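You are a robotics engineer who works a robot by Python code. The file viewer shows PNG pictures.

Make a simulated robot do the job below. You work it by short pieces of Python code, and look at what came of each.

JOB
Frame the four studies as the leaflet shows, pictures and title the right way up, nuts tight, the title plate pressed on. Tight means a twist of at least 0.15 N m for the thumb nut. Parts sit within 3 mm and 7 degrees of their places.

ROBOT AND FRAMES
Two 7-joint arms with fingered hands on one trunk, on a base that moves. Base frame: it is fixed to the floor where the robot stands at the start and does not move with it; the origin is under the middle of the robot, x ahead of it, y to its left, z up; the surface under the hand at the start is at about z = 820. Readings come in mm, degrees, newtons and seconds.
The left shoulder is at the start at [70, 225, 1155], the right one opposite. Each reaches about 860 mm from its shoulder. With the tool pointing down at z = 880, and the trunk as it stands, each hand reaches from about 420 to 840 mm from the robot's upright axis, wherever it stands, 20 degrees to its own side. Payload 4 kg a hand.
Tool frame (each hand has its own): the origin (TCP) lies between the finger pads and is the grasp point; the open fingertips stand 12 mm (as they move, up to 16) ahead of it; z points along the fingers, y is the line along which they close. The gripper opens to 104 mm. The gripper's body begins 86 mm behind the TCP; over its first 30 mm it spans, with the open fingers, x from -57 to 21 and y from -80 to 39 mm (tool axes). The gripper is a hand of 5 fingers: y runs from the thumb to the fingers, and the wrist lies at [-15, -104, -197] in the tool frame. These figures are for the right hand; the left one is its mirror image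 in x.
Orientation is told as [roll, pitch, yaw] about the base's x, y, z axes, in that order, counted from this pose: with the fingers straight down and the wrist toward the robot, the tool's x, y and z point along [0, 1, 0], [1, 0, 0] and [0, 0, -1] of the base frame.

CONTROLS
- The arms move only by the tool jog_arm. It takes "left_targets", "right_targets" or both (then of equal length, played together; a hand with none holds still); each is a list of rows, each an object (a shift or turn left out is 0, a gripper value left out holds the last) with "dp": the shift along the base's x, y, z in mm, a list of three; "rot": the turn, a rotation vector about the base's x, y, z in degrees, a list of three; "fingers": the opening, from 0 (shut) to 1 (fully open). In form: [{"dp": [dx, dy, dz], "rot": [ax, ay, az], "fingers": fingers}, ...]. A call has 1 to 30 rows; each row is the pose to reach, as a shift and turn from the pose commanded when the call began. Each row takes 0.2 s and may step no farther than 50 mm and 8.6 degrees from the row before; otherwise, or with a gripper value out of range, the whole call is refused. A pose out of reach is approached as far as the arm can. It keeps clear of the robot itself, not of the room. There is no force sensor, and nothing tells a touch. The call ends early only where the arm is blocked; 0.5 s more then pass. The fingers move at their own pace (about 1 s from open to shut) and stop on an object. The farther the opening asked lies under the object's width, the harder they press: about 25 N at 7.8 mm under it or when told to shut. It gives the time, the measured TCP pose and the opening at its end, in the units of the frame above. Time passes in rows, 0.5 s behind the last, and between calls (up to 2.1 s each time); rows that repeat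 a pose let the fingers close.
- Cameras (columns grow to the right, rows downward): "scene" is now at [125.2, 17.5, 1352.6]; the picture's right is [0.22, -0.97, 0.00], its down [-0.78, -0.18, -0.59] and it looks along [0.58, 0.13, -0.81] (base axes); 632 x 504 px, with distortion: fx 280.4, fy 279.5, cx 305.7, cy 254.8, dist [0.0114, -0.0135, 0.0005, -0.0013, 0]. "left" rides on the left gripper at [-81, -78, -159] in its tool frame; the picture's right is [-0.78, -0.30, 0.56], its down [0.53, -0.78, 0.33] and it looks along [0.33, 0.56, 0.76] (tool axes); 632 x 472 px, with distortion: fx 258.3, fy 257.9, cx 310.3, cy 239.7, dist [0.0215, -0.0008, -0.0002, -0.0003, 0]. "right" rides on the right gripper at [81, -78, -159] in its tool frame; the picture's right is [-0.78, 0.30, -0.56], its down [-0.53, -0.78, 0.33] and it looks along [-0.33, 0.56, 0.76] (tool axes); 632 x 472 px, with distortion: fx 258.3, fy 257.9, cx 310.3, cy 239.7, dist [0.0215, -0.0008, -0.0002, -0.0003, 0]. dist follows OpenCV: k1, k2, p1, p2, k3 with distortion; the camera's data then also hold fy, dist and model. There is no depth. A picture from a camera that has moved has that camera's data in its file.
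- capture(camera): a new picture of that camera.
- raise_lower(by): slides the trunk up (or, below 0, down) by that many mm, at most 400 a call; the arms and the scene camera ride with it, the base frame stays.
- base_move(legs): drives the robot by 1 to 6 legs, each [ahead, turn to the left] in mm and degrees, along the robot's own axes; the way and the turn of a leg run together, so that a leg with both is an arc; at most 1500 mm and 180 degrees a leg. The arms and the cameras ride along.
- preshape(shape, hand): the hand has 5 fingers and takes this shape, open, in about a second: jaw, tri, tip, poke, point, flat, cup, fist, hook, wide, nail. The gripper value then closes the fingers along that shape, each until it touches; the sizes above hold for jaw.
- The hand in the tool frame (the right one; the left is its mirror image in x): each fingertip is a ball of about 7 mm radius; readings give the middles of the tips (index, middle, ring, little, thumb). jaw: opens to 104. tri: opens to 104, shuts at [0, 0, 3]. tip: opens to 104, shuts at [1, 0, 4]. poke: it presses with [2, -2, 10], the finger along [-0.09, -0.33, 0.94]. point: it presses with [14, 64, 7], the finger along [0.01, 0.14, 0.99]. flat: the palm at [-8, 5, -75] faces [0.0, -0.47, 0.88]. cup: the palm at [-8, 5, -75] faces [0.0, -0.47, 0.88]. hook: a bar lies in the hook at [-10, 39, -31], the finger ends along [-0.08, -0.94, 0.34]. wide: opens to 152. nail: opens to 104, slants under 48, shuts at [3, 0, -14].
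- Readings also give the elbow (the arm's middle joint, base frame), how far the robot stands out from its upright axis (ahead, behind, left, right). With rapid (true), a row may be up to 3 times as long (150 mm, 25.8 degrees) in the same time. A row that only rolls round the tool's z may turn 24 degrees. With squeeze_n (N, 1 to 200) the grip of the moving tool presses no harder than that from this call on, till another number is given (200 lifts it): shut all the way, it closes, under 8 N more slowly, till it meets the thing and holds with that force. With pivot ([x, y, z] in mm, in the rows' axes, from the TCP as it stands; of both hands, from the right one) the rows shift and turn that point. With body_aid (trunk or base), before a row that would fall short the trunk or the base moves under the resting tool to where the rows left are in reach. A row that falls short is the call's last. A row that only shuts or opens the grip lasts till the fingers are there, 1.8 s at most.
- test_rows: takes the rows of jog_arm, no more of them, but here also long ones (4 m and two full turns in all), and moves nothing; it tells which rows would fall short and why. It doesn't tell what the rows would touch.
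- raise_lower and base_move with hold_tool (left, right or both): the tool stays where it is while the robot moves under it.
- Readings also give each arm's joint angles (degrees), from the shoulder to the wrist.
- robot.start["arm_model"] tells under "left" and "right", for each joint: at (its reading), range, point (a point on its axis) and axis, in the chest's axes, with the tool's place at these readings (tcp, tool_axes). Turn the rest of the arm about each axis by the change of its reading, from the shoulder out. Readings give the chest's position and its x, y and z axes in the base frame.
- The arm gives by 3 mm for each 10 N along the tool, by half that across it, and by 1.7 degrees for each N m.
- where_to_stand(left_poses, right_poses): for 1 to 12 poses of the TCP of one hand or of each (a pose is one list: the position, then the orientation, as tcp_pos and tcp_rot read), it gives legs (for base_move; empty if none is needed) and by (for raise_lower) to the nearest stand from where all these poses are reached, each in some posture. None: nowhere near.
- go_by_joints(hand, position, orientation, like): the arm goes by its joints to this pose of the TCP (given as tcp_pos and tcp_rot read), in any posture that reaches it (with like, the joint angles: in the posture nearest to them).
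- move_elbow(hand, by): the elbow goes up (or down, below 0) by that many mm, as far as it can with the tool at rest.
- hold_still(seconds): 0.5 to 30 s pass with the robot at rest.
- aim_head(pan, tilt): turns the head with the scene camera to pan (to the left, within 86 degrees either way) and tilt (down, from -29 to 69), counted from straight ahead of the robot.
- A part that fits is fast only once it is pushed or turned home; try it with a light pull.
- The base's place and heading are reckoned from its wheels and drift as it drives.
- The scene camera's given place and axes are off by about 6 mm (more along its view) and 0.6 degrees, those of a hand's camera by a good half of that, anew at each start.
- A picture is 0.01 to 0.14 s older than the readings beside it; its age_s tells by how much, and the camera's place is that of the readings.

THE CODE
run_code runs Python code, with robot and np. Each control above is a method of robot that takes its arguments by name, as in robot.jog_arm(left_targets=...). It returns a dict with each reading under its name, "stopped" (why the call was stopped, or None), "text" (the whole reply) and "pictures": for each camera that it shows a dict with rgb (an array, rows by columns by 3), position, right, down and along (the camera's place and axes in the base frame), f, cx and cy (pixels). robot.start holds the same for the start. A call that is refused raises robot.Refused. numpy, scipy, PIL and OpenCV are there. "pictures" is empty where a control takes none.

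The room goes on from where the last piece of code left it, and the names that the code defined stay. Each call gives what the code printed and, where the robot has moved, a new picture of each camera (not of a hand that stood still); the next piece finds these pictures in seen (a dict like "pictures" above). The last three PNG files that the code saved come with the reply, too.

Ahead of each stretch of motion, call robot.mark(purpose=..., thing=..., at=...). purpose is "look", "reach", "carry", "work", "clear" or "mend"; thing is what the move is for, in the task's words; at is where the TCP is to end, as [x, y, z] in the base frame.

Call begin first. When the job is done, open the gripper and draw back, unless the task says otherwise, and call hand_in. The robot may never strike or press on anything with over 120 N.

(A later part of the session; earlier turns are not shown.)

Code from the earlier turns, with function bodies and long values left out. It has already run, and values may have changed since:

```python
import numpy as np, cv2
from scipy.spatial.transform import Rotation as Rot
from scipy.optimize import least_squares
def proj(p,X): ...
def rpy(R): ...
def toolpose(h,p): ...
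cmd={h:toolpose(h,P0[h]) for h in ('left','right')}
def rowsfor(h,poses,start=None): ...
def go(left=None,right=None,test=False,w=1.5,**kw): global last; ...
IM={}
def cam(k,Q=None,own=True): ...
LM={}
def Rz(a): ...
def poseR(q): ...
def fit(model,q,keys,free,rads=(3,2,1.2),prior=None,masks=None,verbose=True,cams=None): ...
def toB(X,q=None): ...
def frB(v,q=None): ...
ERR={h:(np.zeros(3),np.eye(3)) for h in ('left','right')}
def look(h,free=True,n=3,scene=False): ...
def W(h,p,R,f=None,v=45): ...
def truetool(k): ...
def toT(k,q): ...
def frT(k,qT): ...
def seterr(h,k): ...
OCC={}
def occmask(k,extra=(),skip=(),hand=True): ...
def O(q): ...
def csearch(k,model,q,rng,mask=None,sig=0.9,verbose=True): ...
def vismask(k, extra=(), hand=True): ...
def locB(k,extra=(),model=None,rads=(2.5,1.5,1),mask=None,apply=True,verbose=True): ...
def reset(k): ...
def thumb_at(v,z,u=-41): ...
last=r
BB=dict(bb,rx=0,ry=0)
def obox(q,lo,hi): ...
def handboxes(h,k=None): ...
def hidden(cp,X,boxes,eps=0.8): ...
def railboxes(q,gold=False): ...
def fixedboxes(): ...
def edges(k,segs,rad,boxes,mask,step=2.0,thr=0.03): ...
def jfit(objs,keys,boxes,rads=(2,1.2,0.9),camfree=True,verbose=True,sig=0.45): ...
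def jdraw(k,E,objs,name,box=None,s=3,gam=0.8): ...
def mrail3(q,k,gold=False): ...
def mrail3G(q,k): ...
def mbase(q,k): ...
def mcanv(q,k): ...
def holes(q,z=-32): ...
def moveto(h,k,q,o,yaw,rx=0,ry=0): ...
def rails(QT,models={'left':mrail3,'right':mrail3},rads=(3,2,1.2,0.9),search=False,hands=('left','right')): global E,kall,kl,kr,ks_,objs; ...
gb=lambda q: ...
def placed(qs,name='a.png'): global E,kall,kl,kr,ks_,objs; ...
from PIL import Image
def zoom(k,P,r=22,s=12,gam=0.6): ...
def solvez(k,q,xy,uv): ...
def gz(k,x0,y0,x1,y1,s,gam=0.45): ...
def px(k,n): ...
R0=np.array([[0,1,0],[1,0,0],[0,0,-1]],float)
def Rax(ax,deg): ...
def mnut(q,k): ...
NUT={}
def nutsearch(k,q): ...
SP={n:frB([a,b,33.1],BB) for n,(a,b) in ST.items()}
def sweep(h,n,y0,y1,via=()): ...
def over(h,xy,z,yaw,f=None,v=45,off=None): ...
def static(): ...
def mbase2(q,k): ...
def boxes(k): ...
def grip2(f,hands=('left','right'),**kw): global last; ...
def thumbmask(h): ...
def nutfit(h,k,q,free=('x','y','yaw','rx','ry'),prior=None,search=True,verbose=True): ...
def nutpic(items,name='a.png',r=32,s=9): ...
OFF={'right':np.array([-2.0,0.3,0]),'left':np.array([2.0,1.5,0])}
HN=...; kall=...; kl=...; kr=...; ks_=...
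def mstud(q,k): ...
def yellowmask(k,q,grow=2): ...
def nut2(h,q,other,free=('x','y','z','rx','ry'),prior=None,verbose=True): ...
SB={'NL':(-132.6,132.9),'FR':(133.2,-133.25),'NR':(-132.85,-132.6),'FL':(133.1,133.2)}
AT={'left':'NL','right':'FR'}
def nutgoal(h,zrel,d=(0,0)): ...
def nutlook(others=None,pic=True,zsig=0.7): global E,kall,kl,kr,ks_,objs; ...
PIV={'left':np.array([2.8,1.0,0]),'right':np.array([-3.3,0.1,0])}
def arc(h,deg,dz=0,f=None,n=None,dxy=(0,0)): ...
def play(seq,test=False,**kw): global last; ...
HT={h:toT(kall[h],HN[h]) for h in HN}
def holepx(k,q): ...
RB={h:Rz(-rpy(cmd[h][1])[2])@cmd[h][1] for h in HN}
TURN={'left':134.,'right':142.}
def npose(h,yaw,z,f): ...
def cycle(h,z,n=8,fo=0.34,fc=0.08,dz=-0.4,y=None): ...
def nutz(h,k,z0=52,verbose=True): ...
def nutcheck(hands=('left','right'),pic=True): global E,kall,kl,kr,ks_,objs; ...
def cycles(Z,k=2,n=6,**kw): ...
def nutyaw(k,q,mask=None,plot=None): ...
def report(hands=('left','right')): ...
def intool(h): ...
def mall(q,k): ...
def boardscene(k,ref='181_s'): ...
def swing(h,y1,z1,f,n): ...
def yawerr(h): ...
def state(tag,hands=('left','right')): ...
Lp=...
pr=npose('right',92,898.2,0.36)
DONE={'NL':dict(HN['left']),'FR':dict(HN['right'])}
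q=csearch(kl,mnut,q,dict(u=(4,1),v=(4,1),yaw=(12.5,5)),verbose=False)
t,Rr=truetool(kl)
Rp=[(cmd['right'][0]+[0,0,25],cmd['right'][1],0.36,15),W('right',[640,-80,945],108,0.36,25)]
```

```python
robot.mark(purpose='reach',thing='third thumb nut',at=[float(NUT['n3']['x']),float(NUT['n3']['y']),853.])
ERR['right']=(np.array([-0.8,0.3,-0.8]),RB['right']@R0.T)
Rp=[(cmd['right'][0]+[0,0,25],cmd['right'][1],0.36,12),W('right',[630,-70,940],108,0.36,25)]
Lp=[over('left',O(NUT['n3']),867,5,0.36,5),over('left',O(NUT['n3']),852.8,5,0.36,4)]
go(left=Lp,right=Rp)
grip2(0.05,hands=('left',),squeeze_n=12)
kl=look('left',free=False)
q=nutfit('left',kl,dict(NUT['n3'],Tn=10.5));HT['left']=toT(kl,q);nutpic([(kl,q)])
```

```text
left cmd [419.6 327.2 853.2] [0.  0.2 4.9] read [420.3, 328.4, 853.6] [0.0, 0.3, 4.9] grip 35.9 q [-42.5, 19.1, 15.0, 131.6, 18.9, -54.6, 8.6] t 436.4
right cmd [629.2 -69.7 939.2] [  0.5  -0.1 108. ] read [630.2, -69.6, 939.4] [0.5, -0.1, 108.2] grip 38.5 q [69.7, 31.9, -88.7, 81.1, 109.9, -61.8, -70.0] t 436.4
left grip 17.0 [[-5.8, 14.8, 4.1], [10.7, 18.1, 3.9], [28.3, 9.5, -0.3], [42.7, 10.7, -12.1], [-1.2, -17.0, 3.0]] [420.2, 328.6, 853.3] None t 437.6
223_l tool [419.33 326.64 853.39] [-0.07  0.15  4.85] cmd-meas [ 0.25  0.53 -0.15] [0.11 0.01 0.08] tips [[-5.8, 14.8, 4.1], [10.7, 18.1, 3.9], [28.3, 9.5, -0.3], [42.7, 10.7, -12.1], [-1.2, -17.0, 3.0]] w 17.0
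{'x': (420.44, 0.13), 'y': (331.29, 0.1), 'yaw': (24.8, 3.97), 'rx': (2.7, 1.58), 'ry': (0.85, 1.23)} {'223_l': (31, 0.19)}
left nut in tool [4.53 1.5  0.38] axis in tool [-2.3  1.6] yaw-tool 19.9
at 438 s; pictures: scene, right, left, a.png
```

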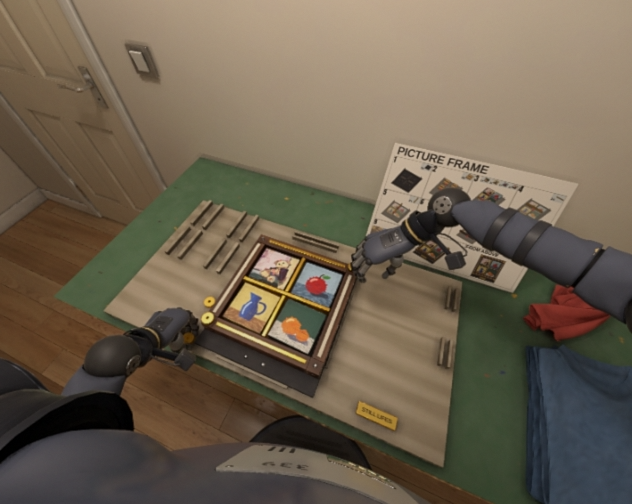

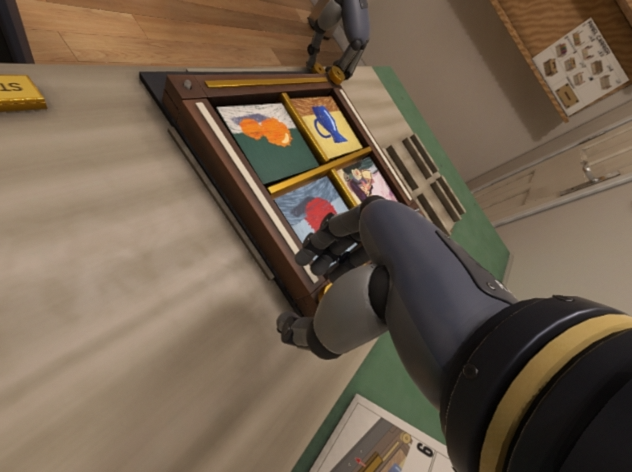

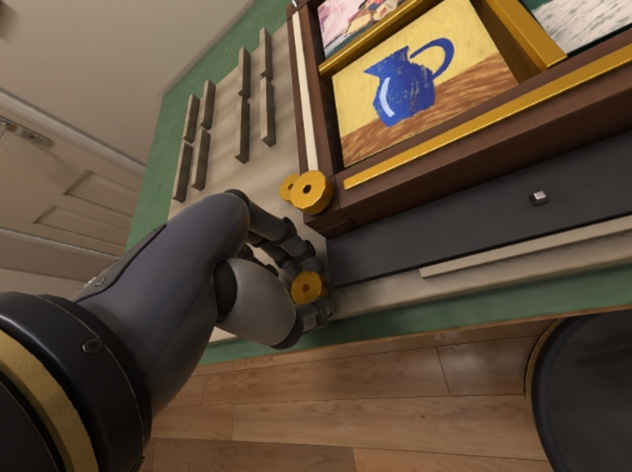

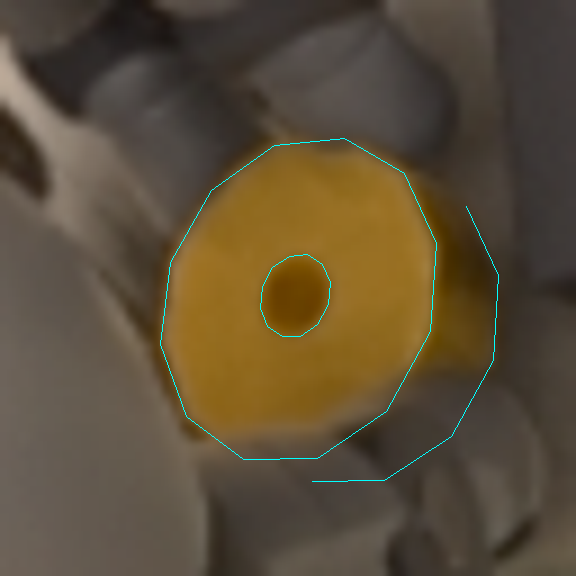

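```python
AT['left']='NR';OFF['left']=np.array([3.7,1.0,0]);ERR['left']=(np.array([-0.6,-1.2,0.2]),ERR['left'][1])
if 'n3' in LM: LM['n3']['gone']=True
p0=cmd['left'][0].copy()
Lp=[(p0+[0,0,20],cmd['left'][1],0.05,8),(p0+[3,2,66],Rz(-5)@cmd['left'][1],0.05,16),W('left',[465,280,932],-20,0.05,30),W('left',[470,160,932],-28,0.05,42),over('left',SP['NR'],925,-20,0.05,35),over('left',SP['NR'],906.5,-20,0.05,8)]
if go(left=Lp,test=True):
    robot.mark(purpose='carry',thing='third thumb nut to the near right stud',at=[float(SP['NR'][0]),float(SP['NR'][1]),900.])
    go(left=Lp)
    nutlook(others={'left':['r']},zsig=2)
```

```text
19 rows: every row is in reach
left cmd [412.8  22.4 906.7] [ -0.    0.2 -20.1] read [413.5, 24.8, 907.1] [0.1, 0.3, -20.6] grip 16.0 q [-9.0, 19.0, -53.0, 135.8, -16.8, -84.6, 33.0] t 442.6
224_r tool [629.73 -69.91 939.01] [  0.84  -0.06 107.96] cmd-meas [-0.53  0.21  0.19] [ 0.13 -0.32  0.04] tips [[6.0, 26.2, 4.2], [-11.0, 25.8, 4.1], [-28.1, 26.3, 0.0], [-42.2, 27.8, -13.0], [-0.2, -26.5, 2.9]] w 38.5
225_l tool [412.07  23.25 907.54] [  0.08   0.2  -20.39] cmd-meas [ 0.74 -0.8  -0.84] [-0.11  0.    0.32] tips [[-6.9, 13.3, 4.8], [11.7, 17.3, 4.2], [28.3, 9.5, -0.3], [42.7, 10.7, -12.1], [0.2, -17.0, 3.1]] w 16.0
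left nut B [-133.65 -131.54   58.69] in tool [6.15 0.47 0.5 ] tilt -1.4 1.1
   off stud [-0.8   1.06] tool z 906.5 yaw 9.9
at 443 s; pictures: scene, left, a.png
```

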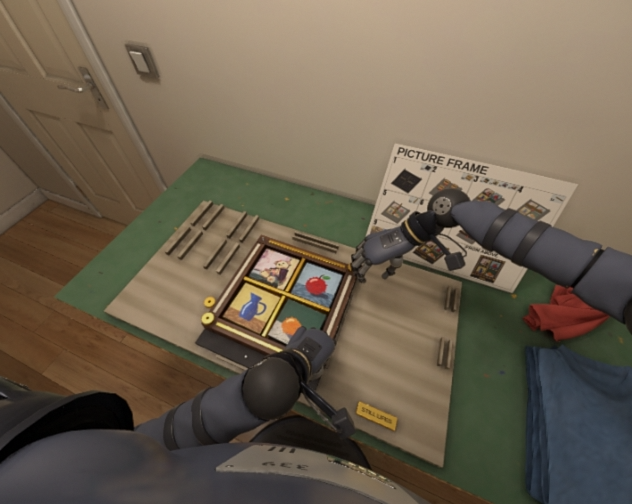

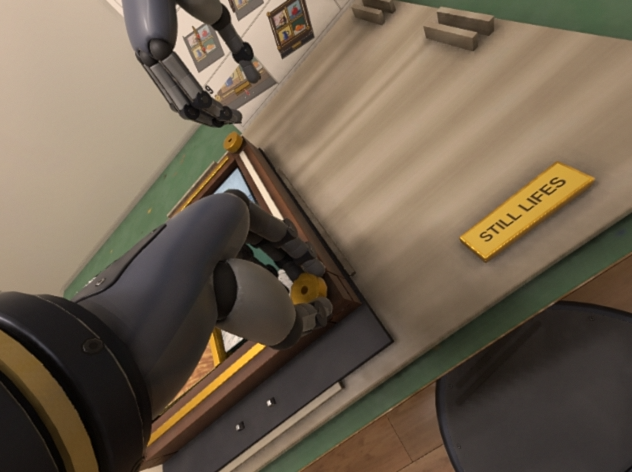

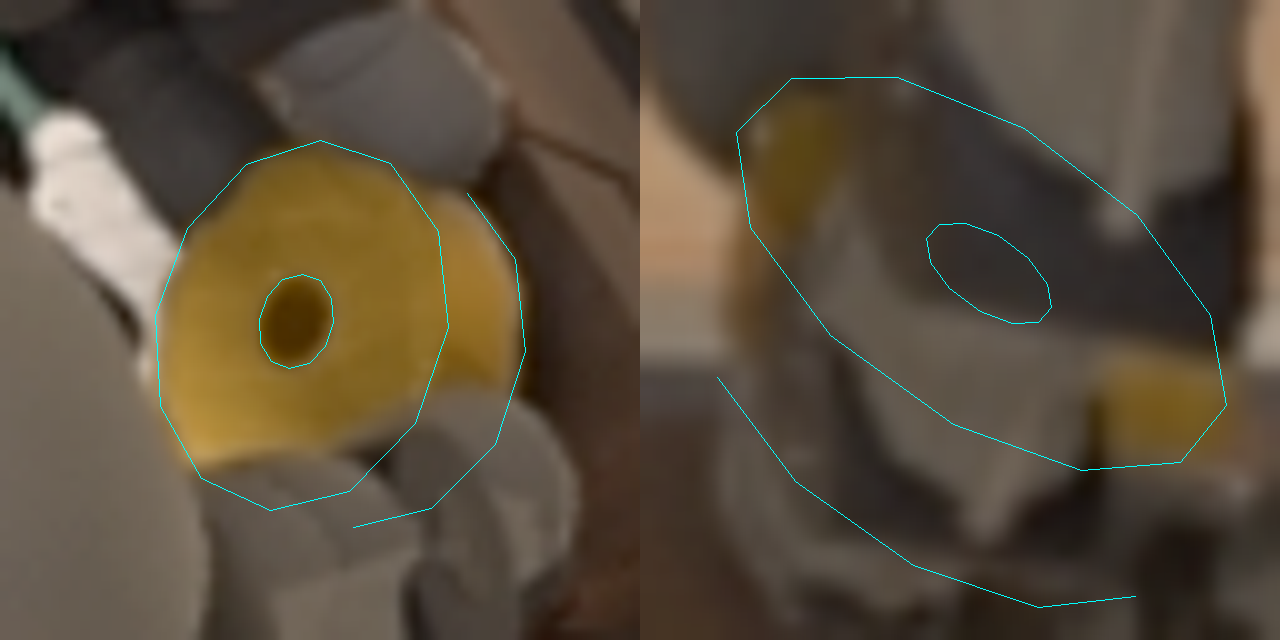

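```python
def thumbmask2(h,up=3):
    m=thumbmask(h);return np.roll(m,-up,0)|m
res=[]
for rx0,ry0 in ((0,0),(6,0),(-6,0),(0,6),(0,-6)):
    q=fit(mnut,dict(HN['left'],rx=rx0,ry=ry0,Tn=10.5),[kl],('x','y','yaw','rx','ry'),rads=(2,1.2,1),masks={kl:thumbmask2('left')})
    t,Rr=truetool(kl);print('   in tool',(Rr.T@(O(q)-t)).round(2),'axis',np.degrees((Rr.T@poseR(q)[:,2])[:2]).round(1));res.append(q)
S=Image.new('RGB',(1280,640))
S.paste(gz('223_l',280,258,344,322,10,0.7),(0,0));S.paste(gz(kl,280,258,344,322,10,0.7),(640,0));S.save('a.png')
gz(kr,120,20,260,130,8,0.6).save('b.png');gz(ks_,280,330,350,400,12,0.6).save('c.png')
```

```text
{'x': (415.29, 0.15), 'y': (28.44, 0.14), 'yaw': (7.92, 3.64), 'rx': (-0.7, 2.13), 'ry': (4.58, 1.54)} {'225_l': (27, 0.24)}
   in tool [6.27 0.48 0.5 ] axis [2.8 3.8]
{'x': (415.3, 0.16), 'y': (28.32, 0.13), 'yaw': (0.95, 4.45), 'rx': (-1.14, 2.08), 'ry': (2.07, 1.54)} {'225_l': (24, 0.17)}
   in tool [6.16 0.53 0.5 ] axis [1.9 1.6]
{'x': (415.29, 0.15), 'y': (28.52, 0.11), 'yaw': (0.91, 6.28), 'rx': (-1.37, 1.97), 'ry': (4.53, 1.78)} {'225_l': (26, 0.22)}
   in tool [6.35 0.45 0.5 ] axis [3.  3.8]
{'x': (415.29, 0.14), 'y': (28.36, 0.13), 'yaw': (-0.1, 4.86), 'rx': (-1.19, 1.89), 'ry': (5.77, 2.11)} {'225_l': (26, 0.17)}
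   in tool [6.19 0.5  0.5 ] axis [3.2 5.1]
{'x': (415.31, 0.15), 'y': (28.44, 0.15), 'yaw': (6.76, 5.2), 'rx': (-0.18, 2.07), 'ry': (5.06, 1.75)} {'225_l': (24, 0.25)}
   in tool [6.28 0.5  0.5 ] axis [2.5 4.5]
at 443 s; pictures: a.png, b.png, c.png
```

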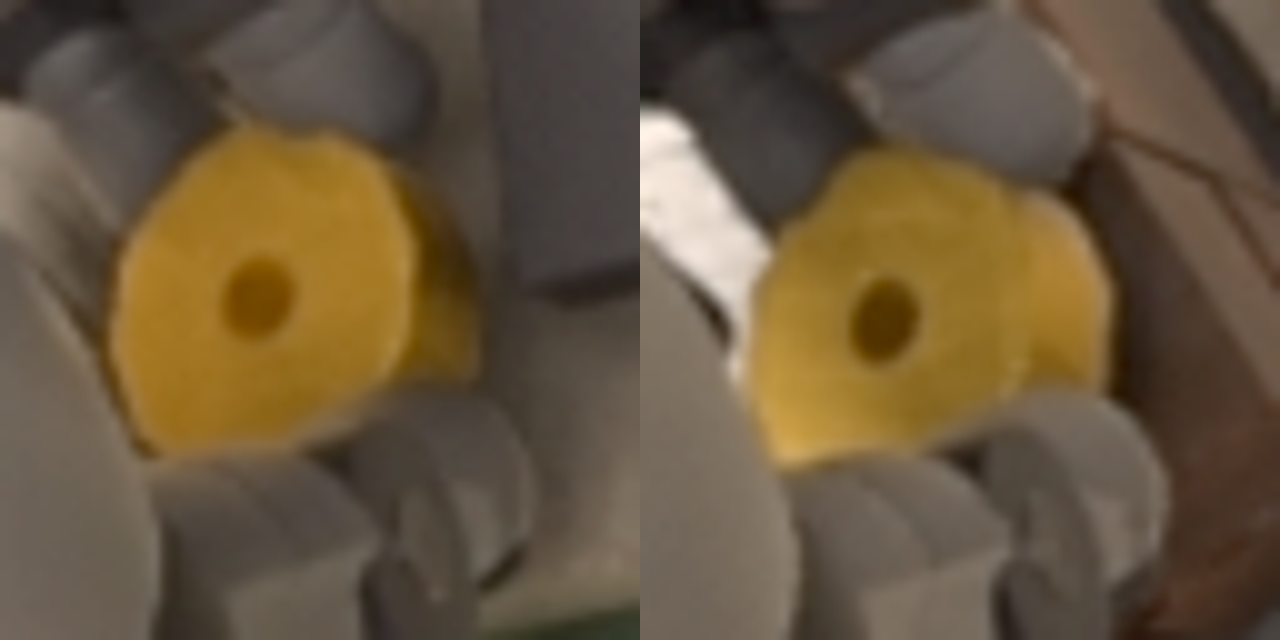

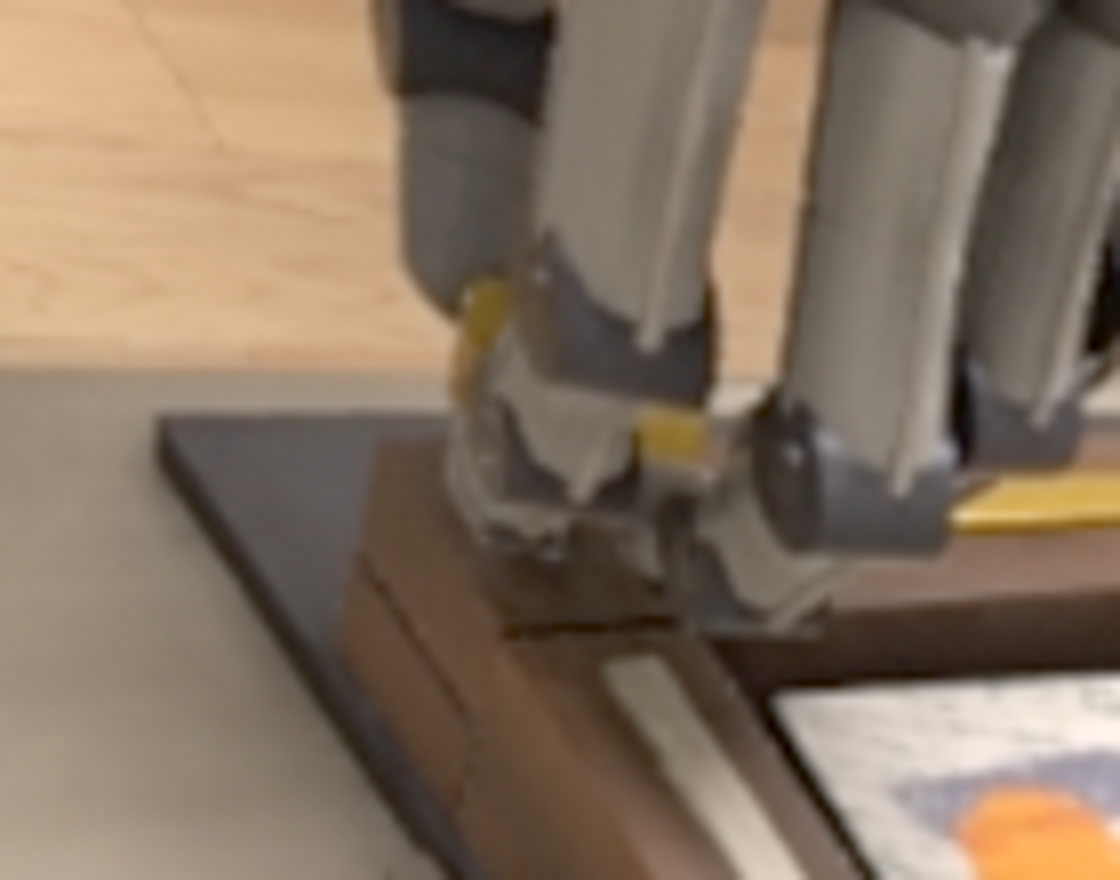

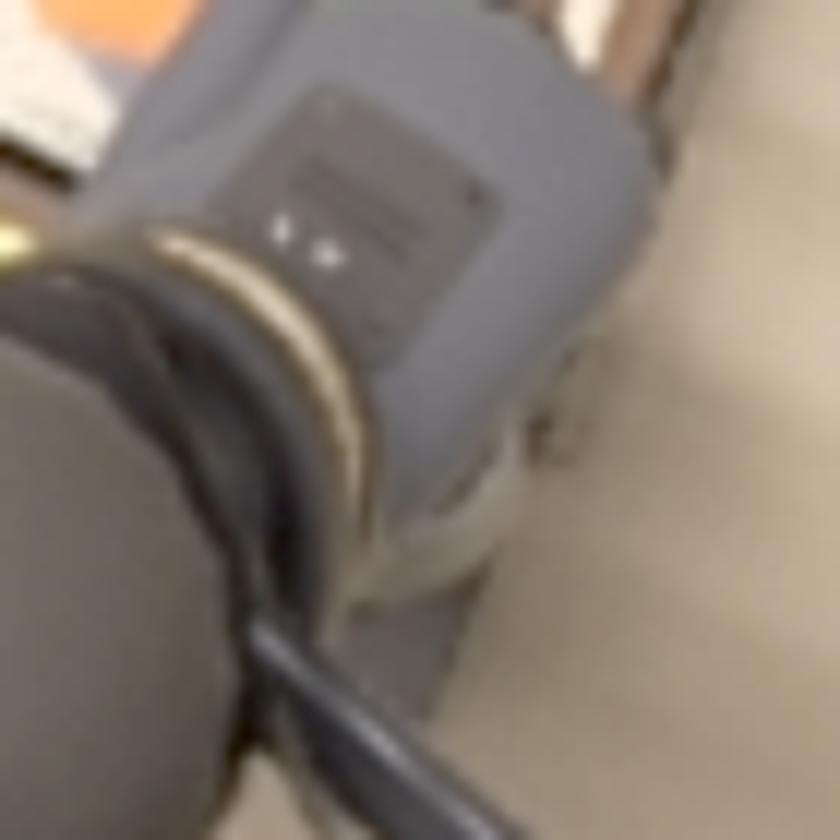

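```python
def ptsfit(k,q,top,bot,hole,o=(280,258),s=10,T=10.3,zs=1.0):
    p=cam(k);cv=lambda P:np.array(P,float)/s+o-0.5
    top,bot,hole=cv(top),cv(bot),cv(hole);t=np.linspace(0,2*np.pi,720)
    def res(x):
        qq=dict(q,x=x[0],y=x[1],z=x[2],rx=x[3],ry=x[4],yaw=0);Rn=poseR(qq);r=[]
        for P,z in ((top,0),(bot,-x[5])):
            C=proj(p,O(qq)+np.c_[13.55*np.cos(t),13.55*np.sin(t),np.full(720,z)]@Rn.T);c0=C.mean(0)
            for u in P:
                i=np.linalg.norm(C-u,axis=1).argmin();d=C[(i+1)%720]-C[i-1];n=np.array([d[1],-d[0]])/np.linalg.norm(d);r.append((u-C[i])@n/0.35)
        return np.r_[r,(proj(p,O(qq)[None])[0]-hole)/0.25,(x[2]-q['z'])/zs,(x[5]-T)/0.3]
    so=least_squares(res,[q['x'],q['y'],q['z'],0,0,T]);x=so.x;qq=dict(q,x=x[0],y=x[1],z=x[2],rx=x[3],ry=x[4],yaw=0,Tn=x[5]);tt,Rr=truetool(k)
    print(k,'in tool',(Rr.T@(O(qq)-tt)).round(2),'axis',np.degrees((Rr.T@poseR(qq)[:,2])[:2]).round(1),'T',x[5].round(1),'sd',np.sqrt(np.diag(np.linalg.inv(so.jac.T@so.jac))).round(1),'rms',np.sqrt((so.fun**2).mean()).round(2));return qq
qa=ptsfit('223_l',frT('223_l',HT['left']),[(110,330),(122,260),(125,400),(150,445),(230,132),(345,140),(400,195),(418,260),(408,330),(385,380)],[(440,200),(470,260),(482,320),(478,370)],(260,297))
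sub=lambda L:[(x-640,y) for x,y in L]
qb=ptsfit(kl,HN['left'],sub([(750,330),(754,290),(760,390),(780,450),(860,152),(895,146),(1025,220),(1033,280),(1028,340),(1010,390)]),sub([(1060,198),(1090,235),(1110,285),(1110,340),(1105,385)]),(245,320))
nutpic([(kl,qb),(kr,qb)],r=30,s=10)
```

```text
223_l in tool [4.62 1.76 0.69] axis [-3.6  2.3] T 10.3 sd [0.4 0.4 0.8 1.  1.5 0.3] rms 0.66
225_l in tool [6.3  0.94 0.99] axis [3.2 2. ] T 10.2 sd [0.6 0.3 0.8 1.1 1.2 0.2] rms 0.75
at 443 s; pictures: a.png
```

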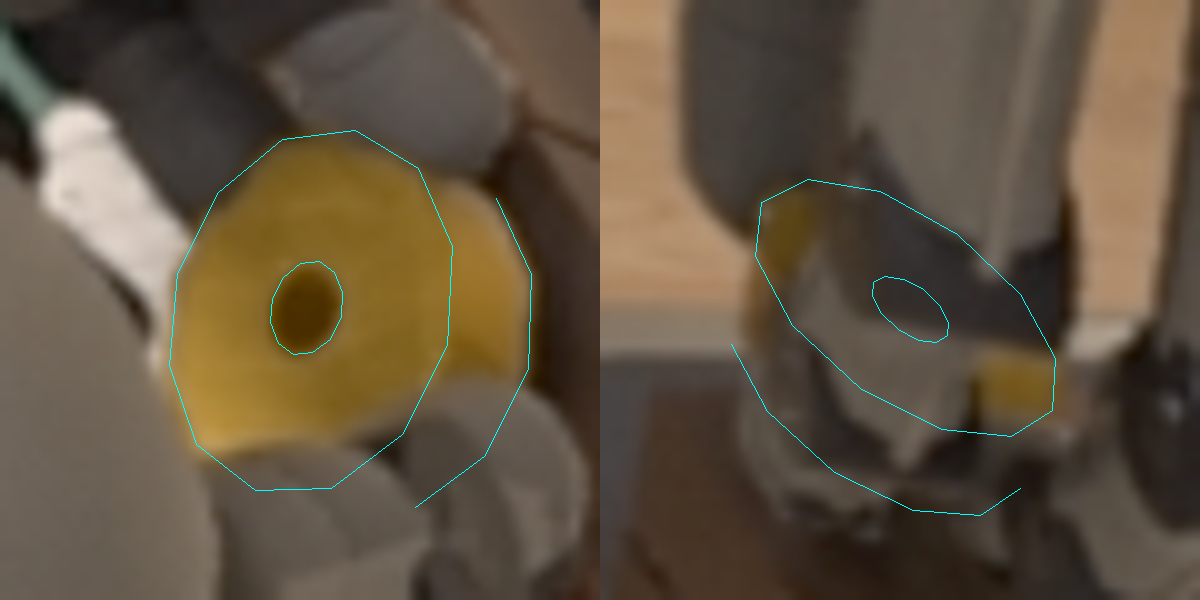

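```python
h='left';t,Rr=truetool(kl);cN=t+Rr@np.array([6.3,0.7,0.7])
ax=Rr@np.array([np.sin(np.radians(5)),np.sin(np.radians(0.8)),-1]);ax/=np.linalg.norm(ax)
dR=Rot.align_vectors([[0,0,1]],[ax])[0].as_matrix()
def nutcmd(zrel,d=(0,0)): return cmd[h][0]+(frB([SB[AT[h]][0]+d[0],SB[AT[h]][1]+d[1],zrel],BB)+dR@(t-cN))-t
g1,g2=nutcmd(57.5),nutcmd(50.5);Rn=dR@cmd[h][1];print(g1-cmd[h][0],rpy(Rn))
go(left=[(g1,Rn,0.05,0.9),(g2,Rn,0.05,1.6)])
HT['left']=toT(kl,dict(qb,x=cN[0],y=cN[1],z=cN[2]))
nutlook(others={'left':['r']},zsig=1.5)
```

```text
[ 0.31143767 -1.27474779 -1.54324739] [  4.8792146   -0.58888735 -20.08028025]
left cmd [413.1  21.2 898.2] [  4.9  -0.6 -20.1] read [413.5, 22.1, 901.6] [5.0, -0.5, -20.0] grip 17.9 q [-8.6, 17.0, -56.2, 133.5, -23.7, -86.5, 32.4] t 444.4
226_r tool [629.34 -69.83 939.23] [  0.81  -0.04 107.96] cmd-meas [-0.14  0.13 -0.03] [ 0.14 -0.28  0.04] tips [[6.0, 26.2, 4.2], [-11.0, 25.8, 4.1], [-28.1, 26.3, 0.0], [-42.2, 27.8, -13.0], [-0.2, -26.5, 2.9]] w 38.5
227_l tool [413.    22.22 902.35] [  4.99  -0.5  -19.88] cmd-meas [ 0.12 -1.05 -4.19] [-0.13 -0.05 -0.2 ] tips [[-5.5, 12.0, 3.6], [10.7, 16.0, 3.8], [28.3, 9.5, -0.3], [42.7, 10.7, -12.1], [-0.6, -17.5, 2.0]] w 17.9
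left nut B [-132.06 -132.32   53.48] in tool [6.62 0.92 0.71] tilt 2.0 -2.4
   off stud [0.79 0.28] tool z 900.9 yaw 2.2
at 444 s; pictures: scene, left, a.png
```

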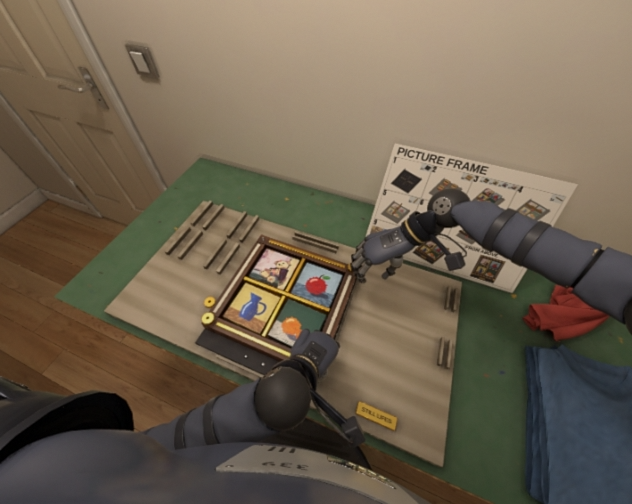

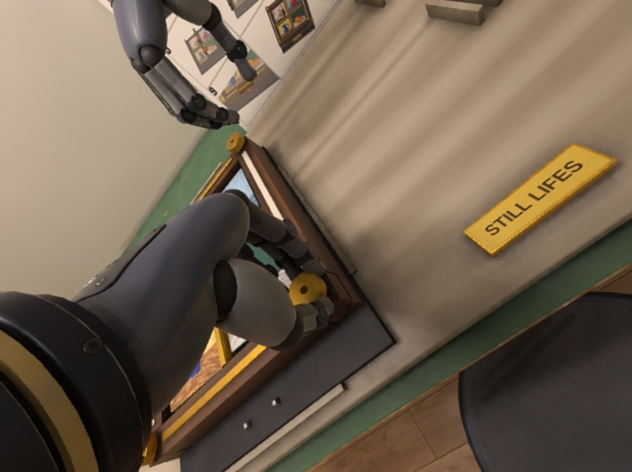

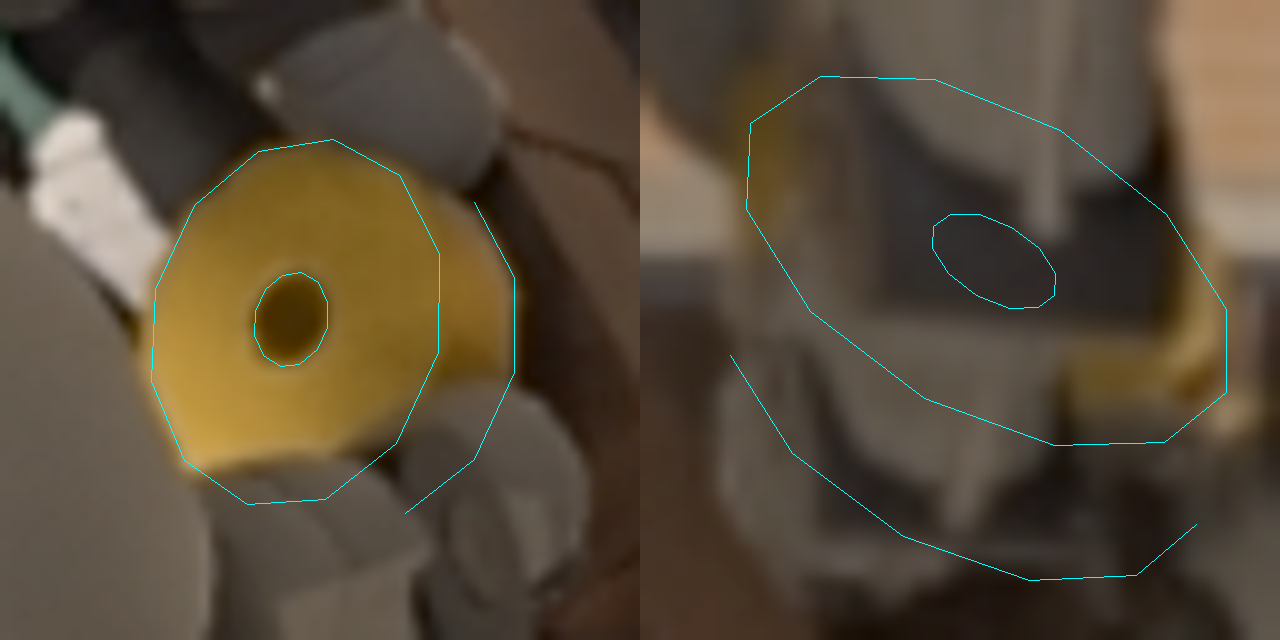

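```python
PIV['left']=np.array([6.4,0.7,0.7])
robot.mark(purpose='work',thing='screw the third thumb nut on',at=[float(v) for v in cmd['left'][0]])
HT['left']=toT(kl,HN['left'])
play({'left':arc('left',-56,0.8)})
nutlook(others={'left':['r']},zsig=1.5)
```

```text
left cmd [409.6  26.1 899. ] [  4.9  -0.6 -76.1] read [408.6, 26.1, 899.2] [5.0, -0.6, -75.9] grip 17.0 t 446.3
228_r tool [628.81 -70.22 938.89] [  0.81  -0.1  107.94] cmd-meas [0.39 0.52 0.31] [ 0.09 -0.3   0.06] tips [[6.0, 26.2, 4.2], [-11.0, 25.8, 4.1], [-28.1, 26.3, 0.0], [-42.2, 27.8, -13.0], [-0.2, -26.5, 2.9]] w 38.5
229_l tool [410.56  26.08 898.95] [  4.95  -0.69 -76.04] cmd-meas [-0.98  0.03  0.  ] [ 0.08  0.09 -0.04] tips [[-5.6, 13.0, 3.8], [10.5, 17.5, 3.8], [28.3, 9.5, -0.3], [42.7, 10.7, -12.1], [-1.3, -17.5, 3.3]] w 17.0
left nut B [-133.48 -133.63   50.7 ] in tool [5.59 0.08 0.84] tilt 0.2 0.2
   off stud [-0.63 -1.03] tool z 898.4 yaw 11.9
at 446 s; pictures: scene, left, a.png
```

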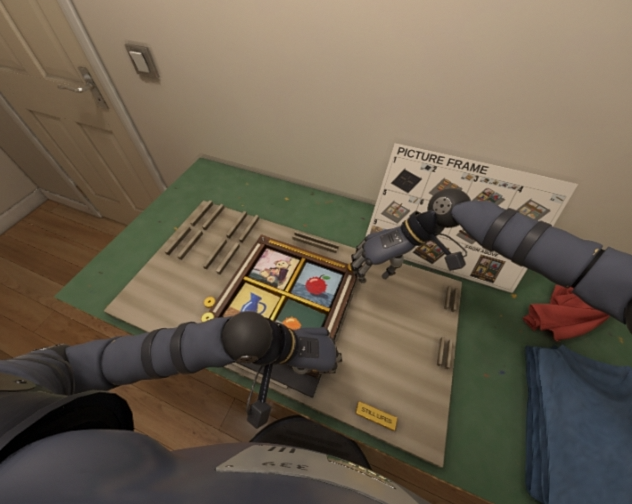

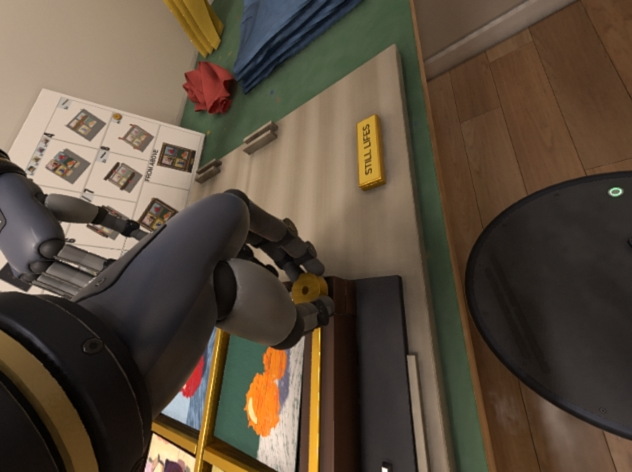

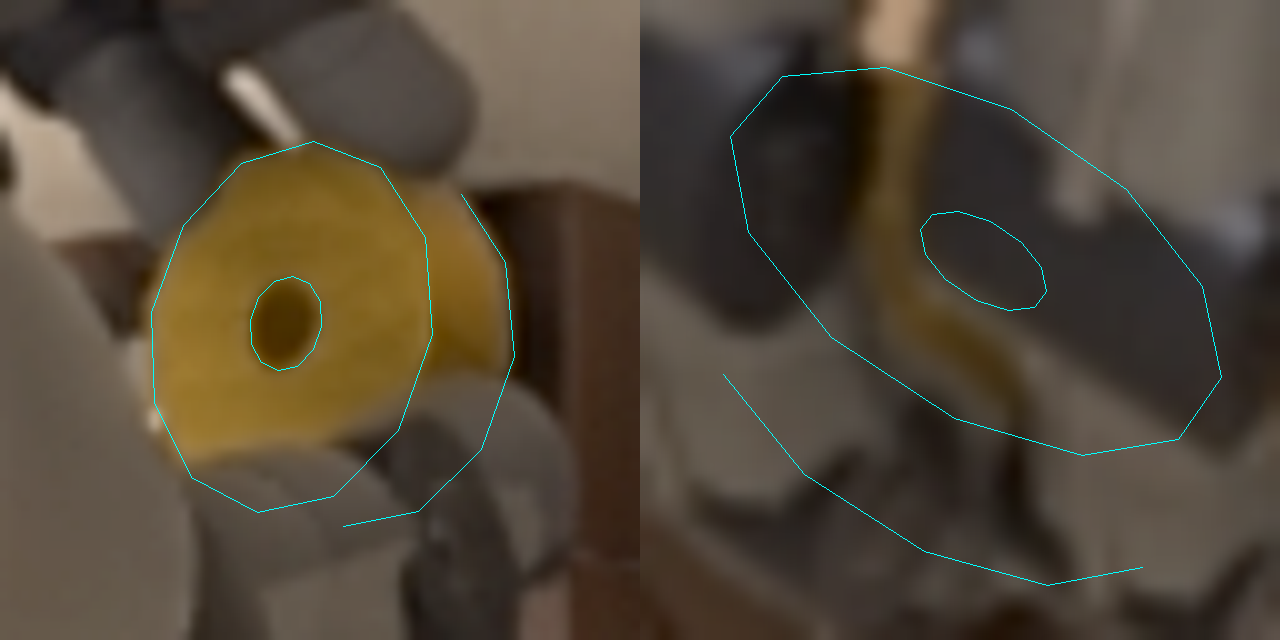

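```python
HT['left']=toT(kl,HN['left']);PIV['left']=np.array([5.9,0.3,0.5])
s=arc('left',-72,0,n=9);s=[(p+[0,0,-min(1.8,0.9*(i+1))],R_,f) for i,(p,R_,f) in enumerate(s)]
play({'left':s})
kl=look('left',free=False);k1=kl
play({'left':[(cmd['left'][0]+[0,0,d],cmd['left'][1],0.05) for d in (2.5,4.8)]})
nutlook(others={'left':['r']},zsig=2.5)
kall['left']=k1;jfit(static(),[k1],boxes,verbose=False);kall['left']=kl
for k in (k1,kl): nutz('left',k)
```

```text
left cmd [412.5  32.4 897.2] [   4.9   -0.6 -148.1] read [410.9, 33.9, 899.2] [5.0, -0.8, -148.1] grip 16.3 t 448.5
230_l tool [412.07  34.54 898.68] [   4.99   -0.66 -148.12] cmd-meas [ 0.45 -2.12 -1.53] [ 0.13 -0.    0.03] tips [[-5.6, 13.0, 3.8], [10.5, 17.5, 3.8], [28.3, 9.5, -0.3], [42.7, 10.7, -12.1], [-0.7, -16.7, 3.2]] w 16.3
left cmd [412.5  32.4 902. ] [   4.9   -0.6 -148.1] read [411.6, 33.3, 899.6] [4.9, -0.5, -148.1] grip 17.3 t 449.2
231_r tool [629.2  -69.77 938.83] [  0.86  -0.09 107.94] cmd-meas [0.   0.07 0.37] [ 0.11 -0.34  0.06] tips [[6.0, 26.2, 4.2], [-11.0, 25.8, 4.1], [-28.1, 26.3, 0.0], [-42.2, 27.8, -13.0], [-0.2, -26.5, 2.9]] w 38.5
232_l tool [411.51  34.17 899.39] [   4.86   -0.6  -147.99] cmd-meas [ 1.02 -1.75  2.57] [-0.01 -0.02 -0.09] tips [[-5.6, 13.0, 3.8], [10.5, 17.5, 3.8], [28.3, 9.5, -0.3], [42.7, 10.7, -12.1], [-0.7, -16.7, 3.2]] w 17.3
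left nut B [-133.76 -133.8    51.67] in tool [6.76 1.48 1.58] tilt -0.8 0.8
   off stud [-0.91 -1.2 ] tool z 899.9 yaw 8.6
left 230_l top z_rel 51.73 off [-0.14  0.02] yaw 28.1 tool z 899.2
left 232_l top z_rel 53.29 off [-0.06  0.  ] yaw 24.0 tool z 899.9
at 449 s; pictures: scene, left, a.png
```

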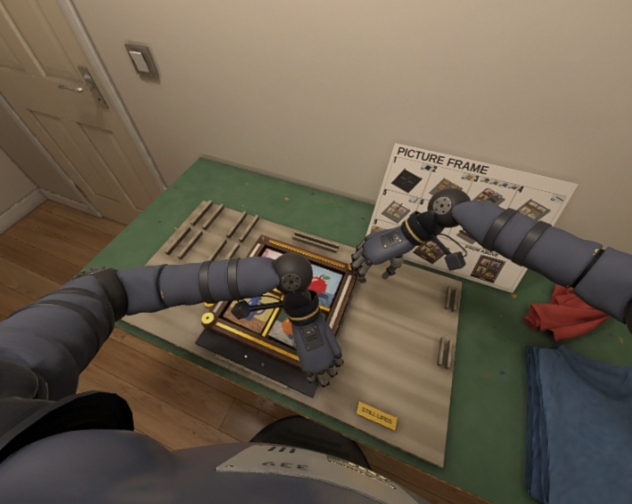

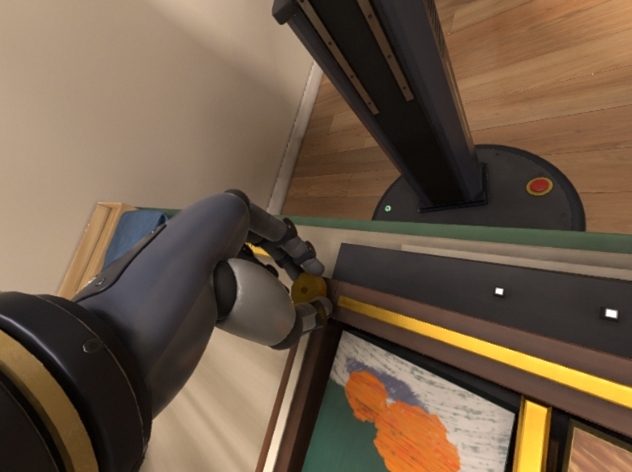

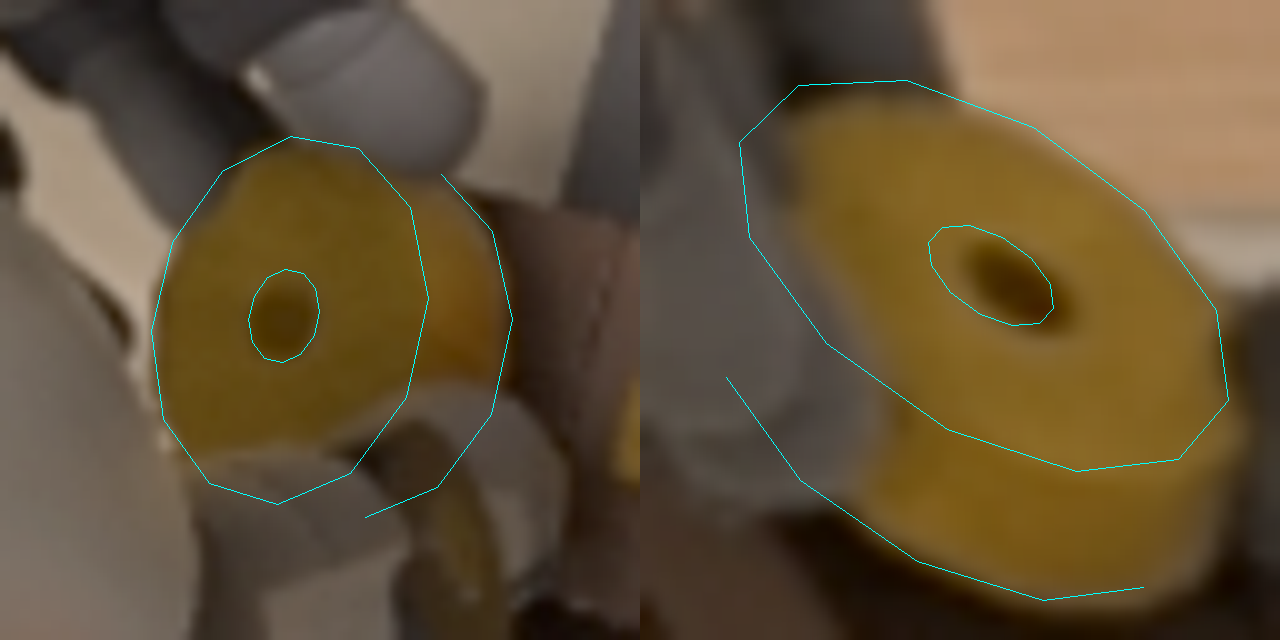

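```python
TURN['right']=128.;HN['right']=dict(HN['left']);AT['right']='NR'
robot.mark(purpose='clear',thing='third thumb nut',at=[float(v) for v in cmd['left'][0]+[0,0,25]])
play({'left':[(cmd['left'][0]+[0,0,-2.2],cmd['left'][1],0.36),(cmd['left'][0]+[0,0,-2.2],cmd['left'][1],0.36)]})
OFF['left']=np.array([1.9,0.3,0]);OFF['right']=np.array([-2.9,0.1,0])
ERR['left']=(np.array([-0.3,-1.2,0.2]),RB['left']@R0.T)
Lp=[(cmd['left'][0]+[0,0,25],cmd['left'][1],0.36,14),W('left',[455,150,935],-95,0.36,40),W('left',[505,300,935],-25,0.36,40),over('left',O(NUT['n2']),915,-8,0.36,25),over('left',O(NUT['n2']),882,-8,0.36,15)]
Rp=[W('right',[615,-70,940],108,0.36,3),W('right',[480,-20,935],110,0.36,25),over('right',SP['NR'],920,110,0.36,15)]
if go(left=Lp,right=Rp,test=True):
    robot.mark(purpose='reach',thing='last thumb nut',at=[float(NUT['n2']['x']),float(NUT['n2']['y']),853.])
    go(left=Lp,right=Rp)
    nutcheck(('right',),pic=False);print(intool('right'))
    q=dict(NUT['n2'],z=853.0,Tn=10.3);q=csearch(kl,mnut,q,dict(u=(4,1),v=(4,1),yaw=(12.5,5)),verbose=False)
    NUT['n2']=fit(mnut,q,[kl],('x','y','yaw'),rads=(2,1.2,1),masks={kl:occmask(kl,skip=tuple(OCC))})
    t,Rr=truetool(kl);print('in tool',(Rr.T@(O(NUT['n2'])-t)).round(1),'B',toB(O(NUT['n2']),BB).round(1));seterr('left',kl);seterr('right',kr);print(ERR['left'][0],ERR['right'][0])
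    nutpic([(kl,NUT['n2']),(kr,HN['right'])],r=32,s=10)
```

```text
left cmd [412.5  32.4 899.8] [   4.9   -0.6 -148.1] read [413.7, 33.3, 898.7] [5.0, -0.5, -148.0] grip 29.6 t 450.1
24 rows: every row is in reach
left cmd [519.9 318.7 882.2] [-0.1  0.2 -8. ] read [518.9, 319.5, 880.7] [-0.1, 0.1, -8.1] grip 37.7 q [5.3, 77.4, -47.2, 123.3, 17.7, -40.7, 62.3] t 455.5
right cmd [412.1  26.  919.2] [  0.5  -0.1 110. ] read [412.5, 26.4, 917.9] [0.6, -0.4, 110.0] grip 38.5 q [64.4, 29.5, -100.8, 118.3, 73.5, -46.0, -23.4] t 455.5
right 233_r top z_rel 51.2 off [-0.09  0.06] yaw 22.4 tool z 918.9
    tips [[6.0, 26.2, 4.2], [-11.0, 25.8, 4.1], [-28.1, 26.3, 0.0], [-42.2, 27.8, -13.0], [-0.2, -26.5, 2.9]] turned 128.0
(array([-2.87,  1.09, 23.3 ]), array([-1.57,  0.93,  0.29]))
{'x': (518.33, 0.08), 'y': (321.3, 0.09), 'yaw': (1.43, 2.94)} {'234_l': (44, 0.1)}
in tool [ 3.2 -0.2 27.6] B [-82.7 174.8   5.7]
[1.73560689 0.58181764 1.59429083] [-1.56732133  0.92505996  0.29291844]
at 455 s; pictures: scene, right, left, a.png
```

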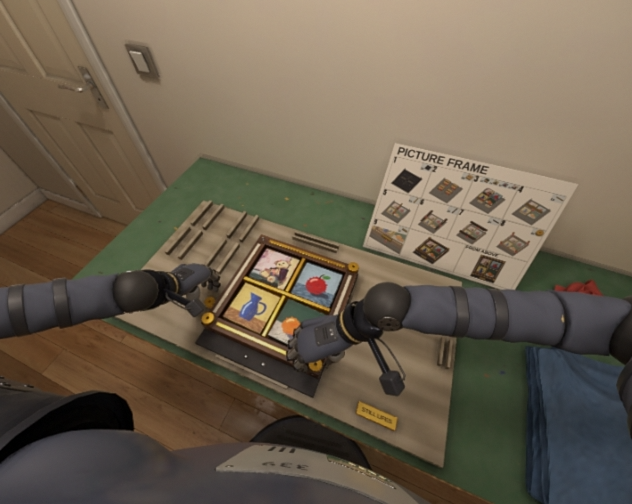

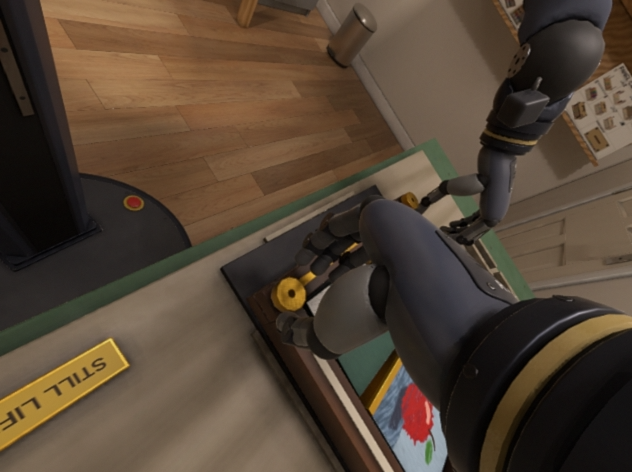

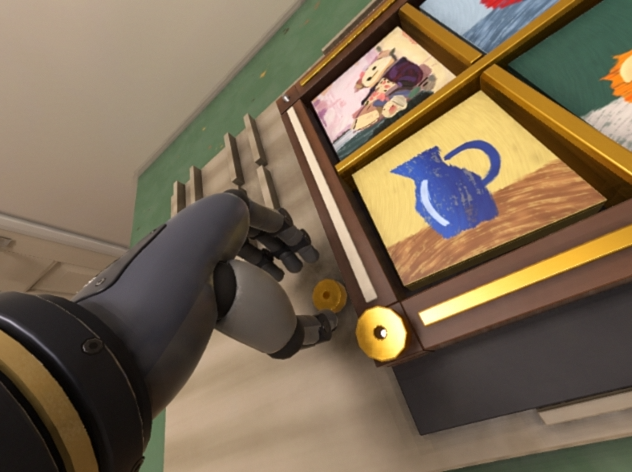

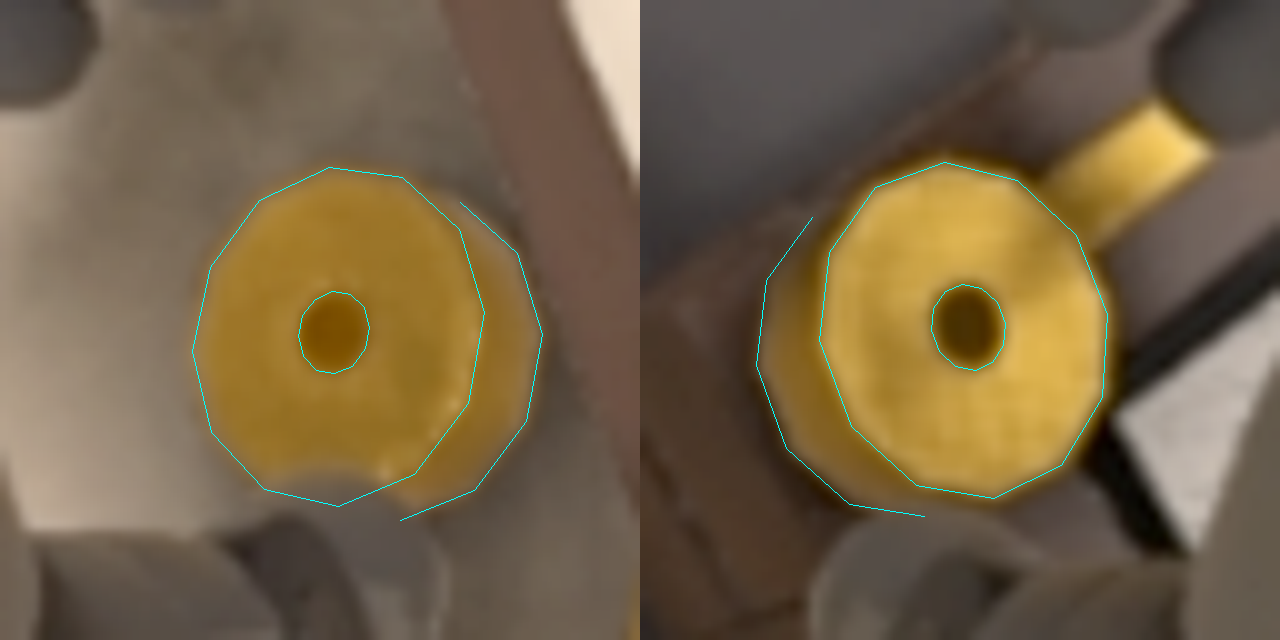

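```python
import inspect
print(kl,kr,NUT)
S=Image.new('RGB',(1264,472));S.paste(Image.fromarray(IM[kl]['rgb']),(0,0));S.paste(Image.fromarray(IM[kr]['rgb']),(632,0));S.save('a.png')
print(truetool(kl)[0],truetool(kr)[0], last['left_fingertips'],last['right_fingertips'])
```

```text
234_l 233_r {'n1': {'x': 550.9856715139639, 'y': 356.0998607932894, 'z': np.float64(852.2151288033796), 'yaw': 18.343933568474302, 'rx': 0, 'ry': 0, 'Rn': 13.680983855709396, 'Tn': 13.3, 'rh': 3.2}, 'n2': {'x': 518.3320148062613, 'y': 321.30126603362, 'z': np.float64(853.0), 'yaw': 1.4317461275993597, 'rx': 0, 'ry': 0, 'Rn': 13.900672608834677, 'Tn': 10.3, 'rh': 3.396417876713251}, 'n3': {'x': 418.2312973005056, 'y': 329.3978299606036, 'z': np.float64(853.0), 'yaw': 19.7064044845974, 'rx': 0, 'ry': 0, 'Rn': 13.796116390393589, 'Tn': 10.3, 'rh': 3.5262653605481074}, 'n4': {'x': 604.8308276242616, 'y': -182.73984962536548, 'z': np.float64(852.3), 'yaw': 11.649357169243151, 'rx': 0, 'ry': 0, 'Rn': 13.680983855709396, 'Tn': 13.3, 'rh': 3.2}}
[518.13763891 318.1454415  880.60570917] [413.69598136  25.07047445 918.90708156] [[-5.8, 25.8, 4.6], [11.9, 26.4, 2.5], [27.5, 25.3, 0.5], [41.6, 28.8, -11.5], [0.2, -26.9, 2.6]] [[6.0, 26.2, 4.2], [-11.0, 25.8, 4.1], [-28.1, 26.3, 0.0], [-42.2, 27.8, -13.0], [-0.2, -26.5, 2.9]]
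at 455 s; pictures: a.png
```

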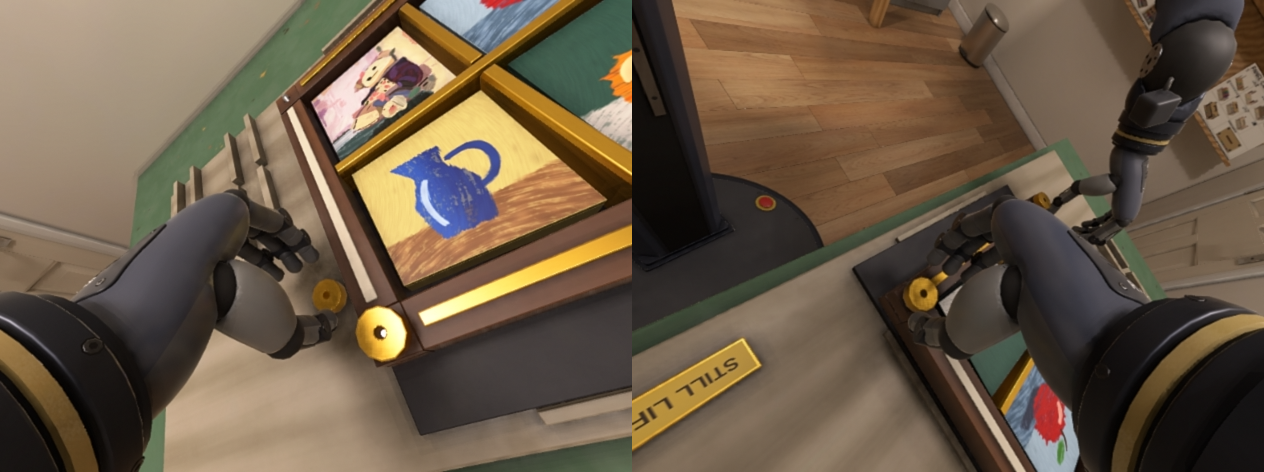

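```python
q=dict(NUT['n2'])
q=fit(mnut,q,[kl],('x','y','yaw'),rads=(2,1.2,1),verbose=True)
nutpic([(kl,q)]);print(q)
print(over('left',O(NUT['n2']),852.8,-8,0.36)[0])
```

```text
{'x': (518.33, 0.08), 'y': (321.32, 0.09), 'yaw': (-1.25, 3.08)} {'234_l': (44, 0.06)}
{'x': 518.3258394867896, 'y': 321.3199814015534, 'z': np.float64(853.0), 'yaw': -1.2543461085886092, 'rx': 0, 'ry': 0, 'Rn': 13.900672608834677, 'Tn': 10.3, 'rh': 3.396417876713251}
[519.50611238 320.04332628 854.39429083]
at 455 s; pictures: a.png
```

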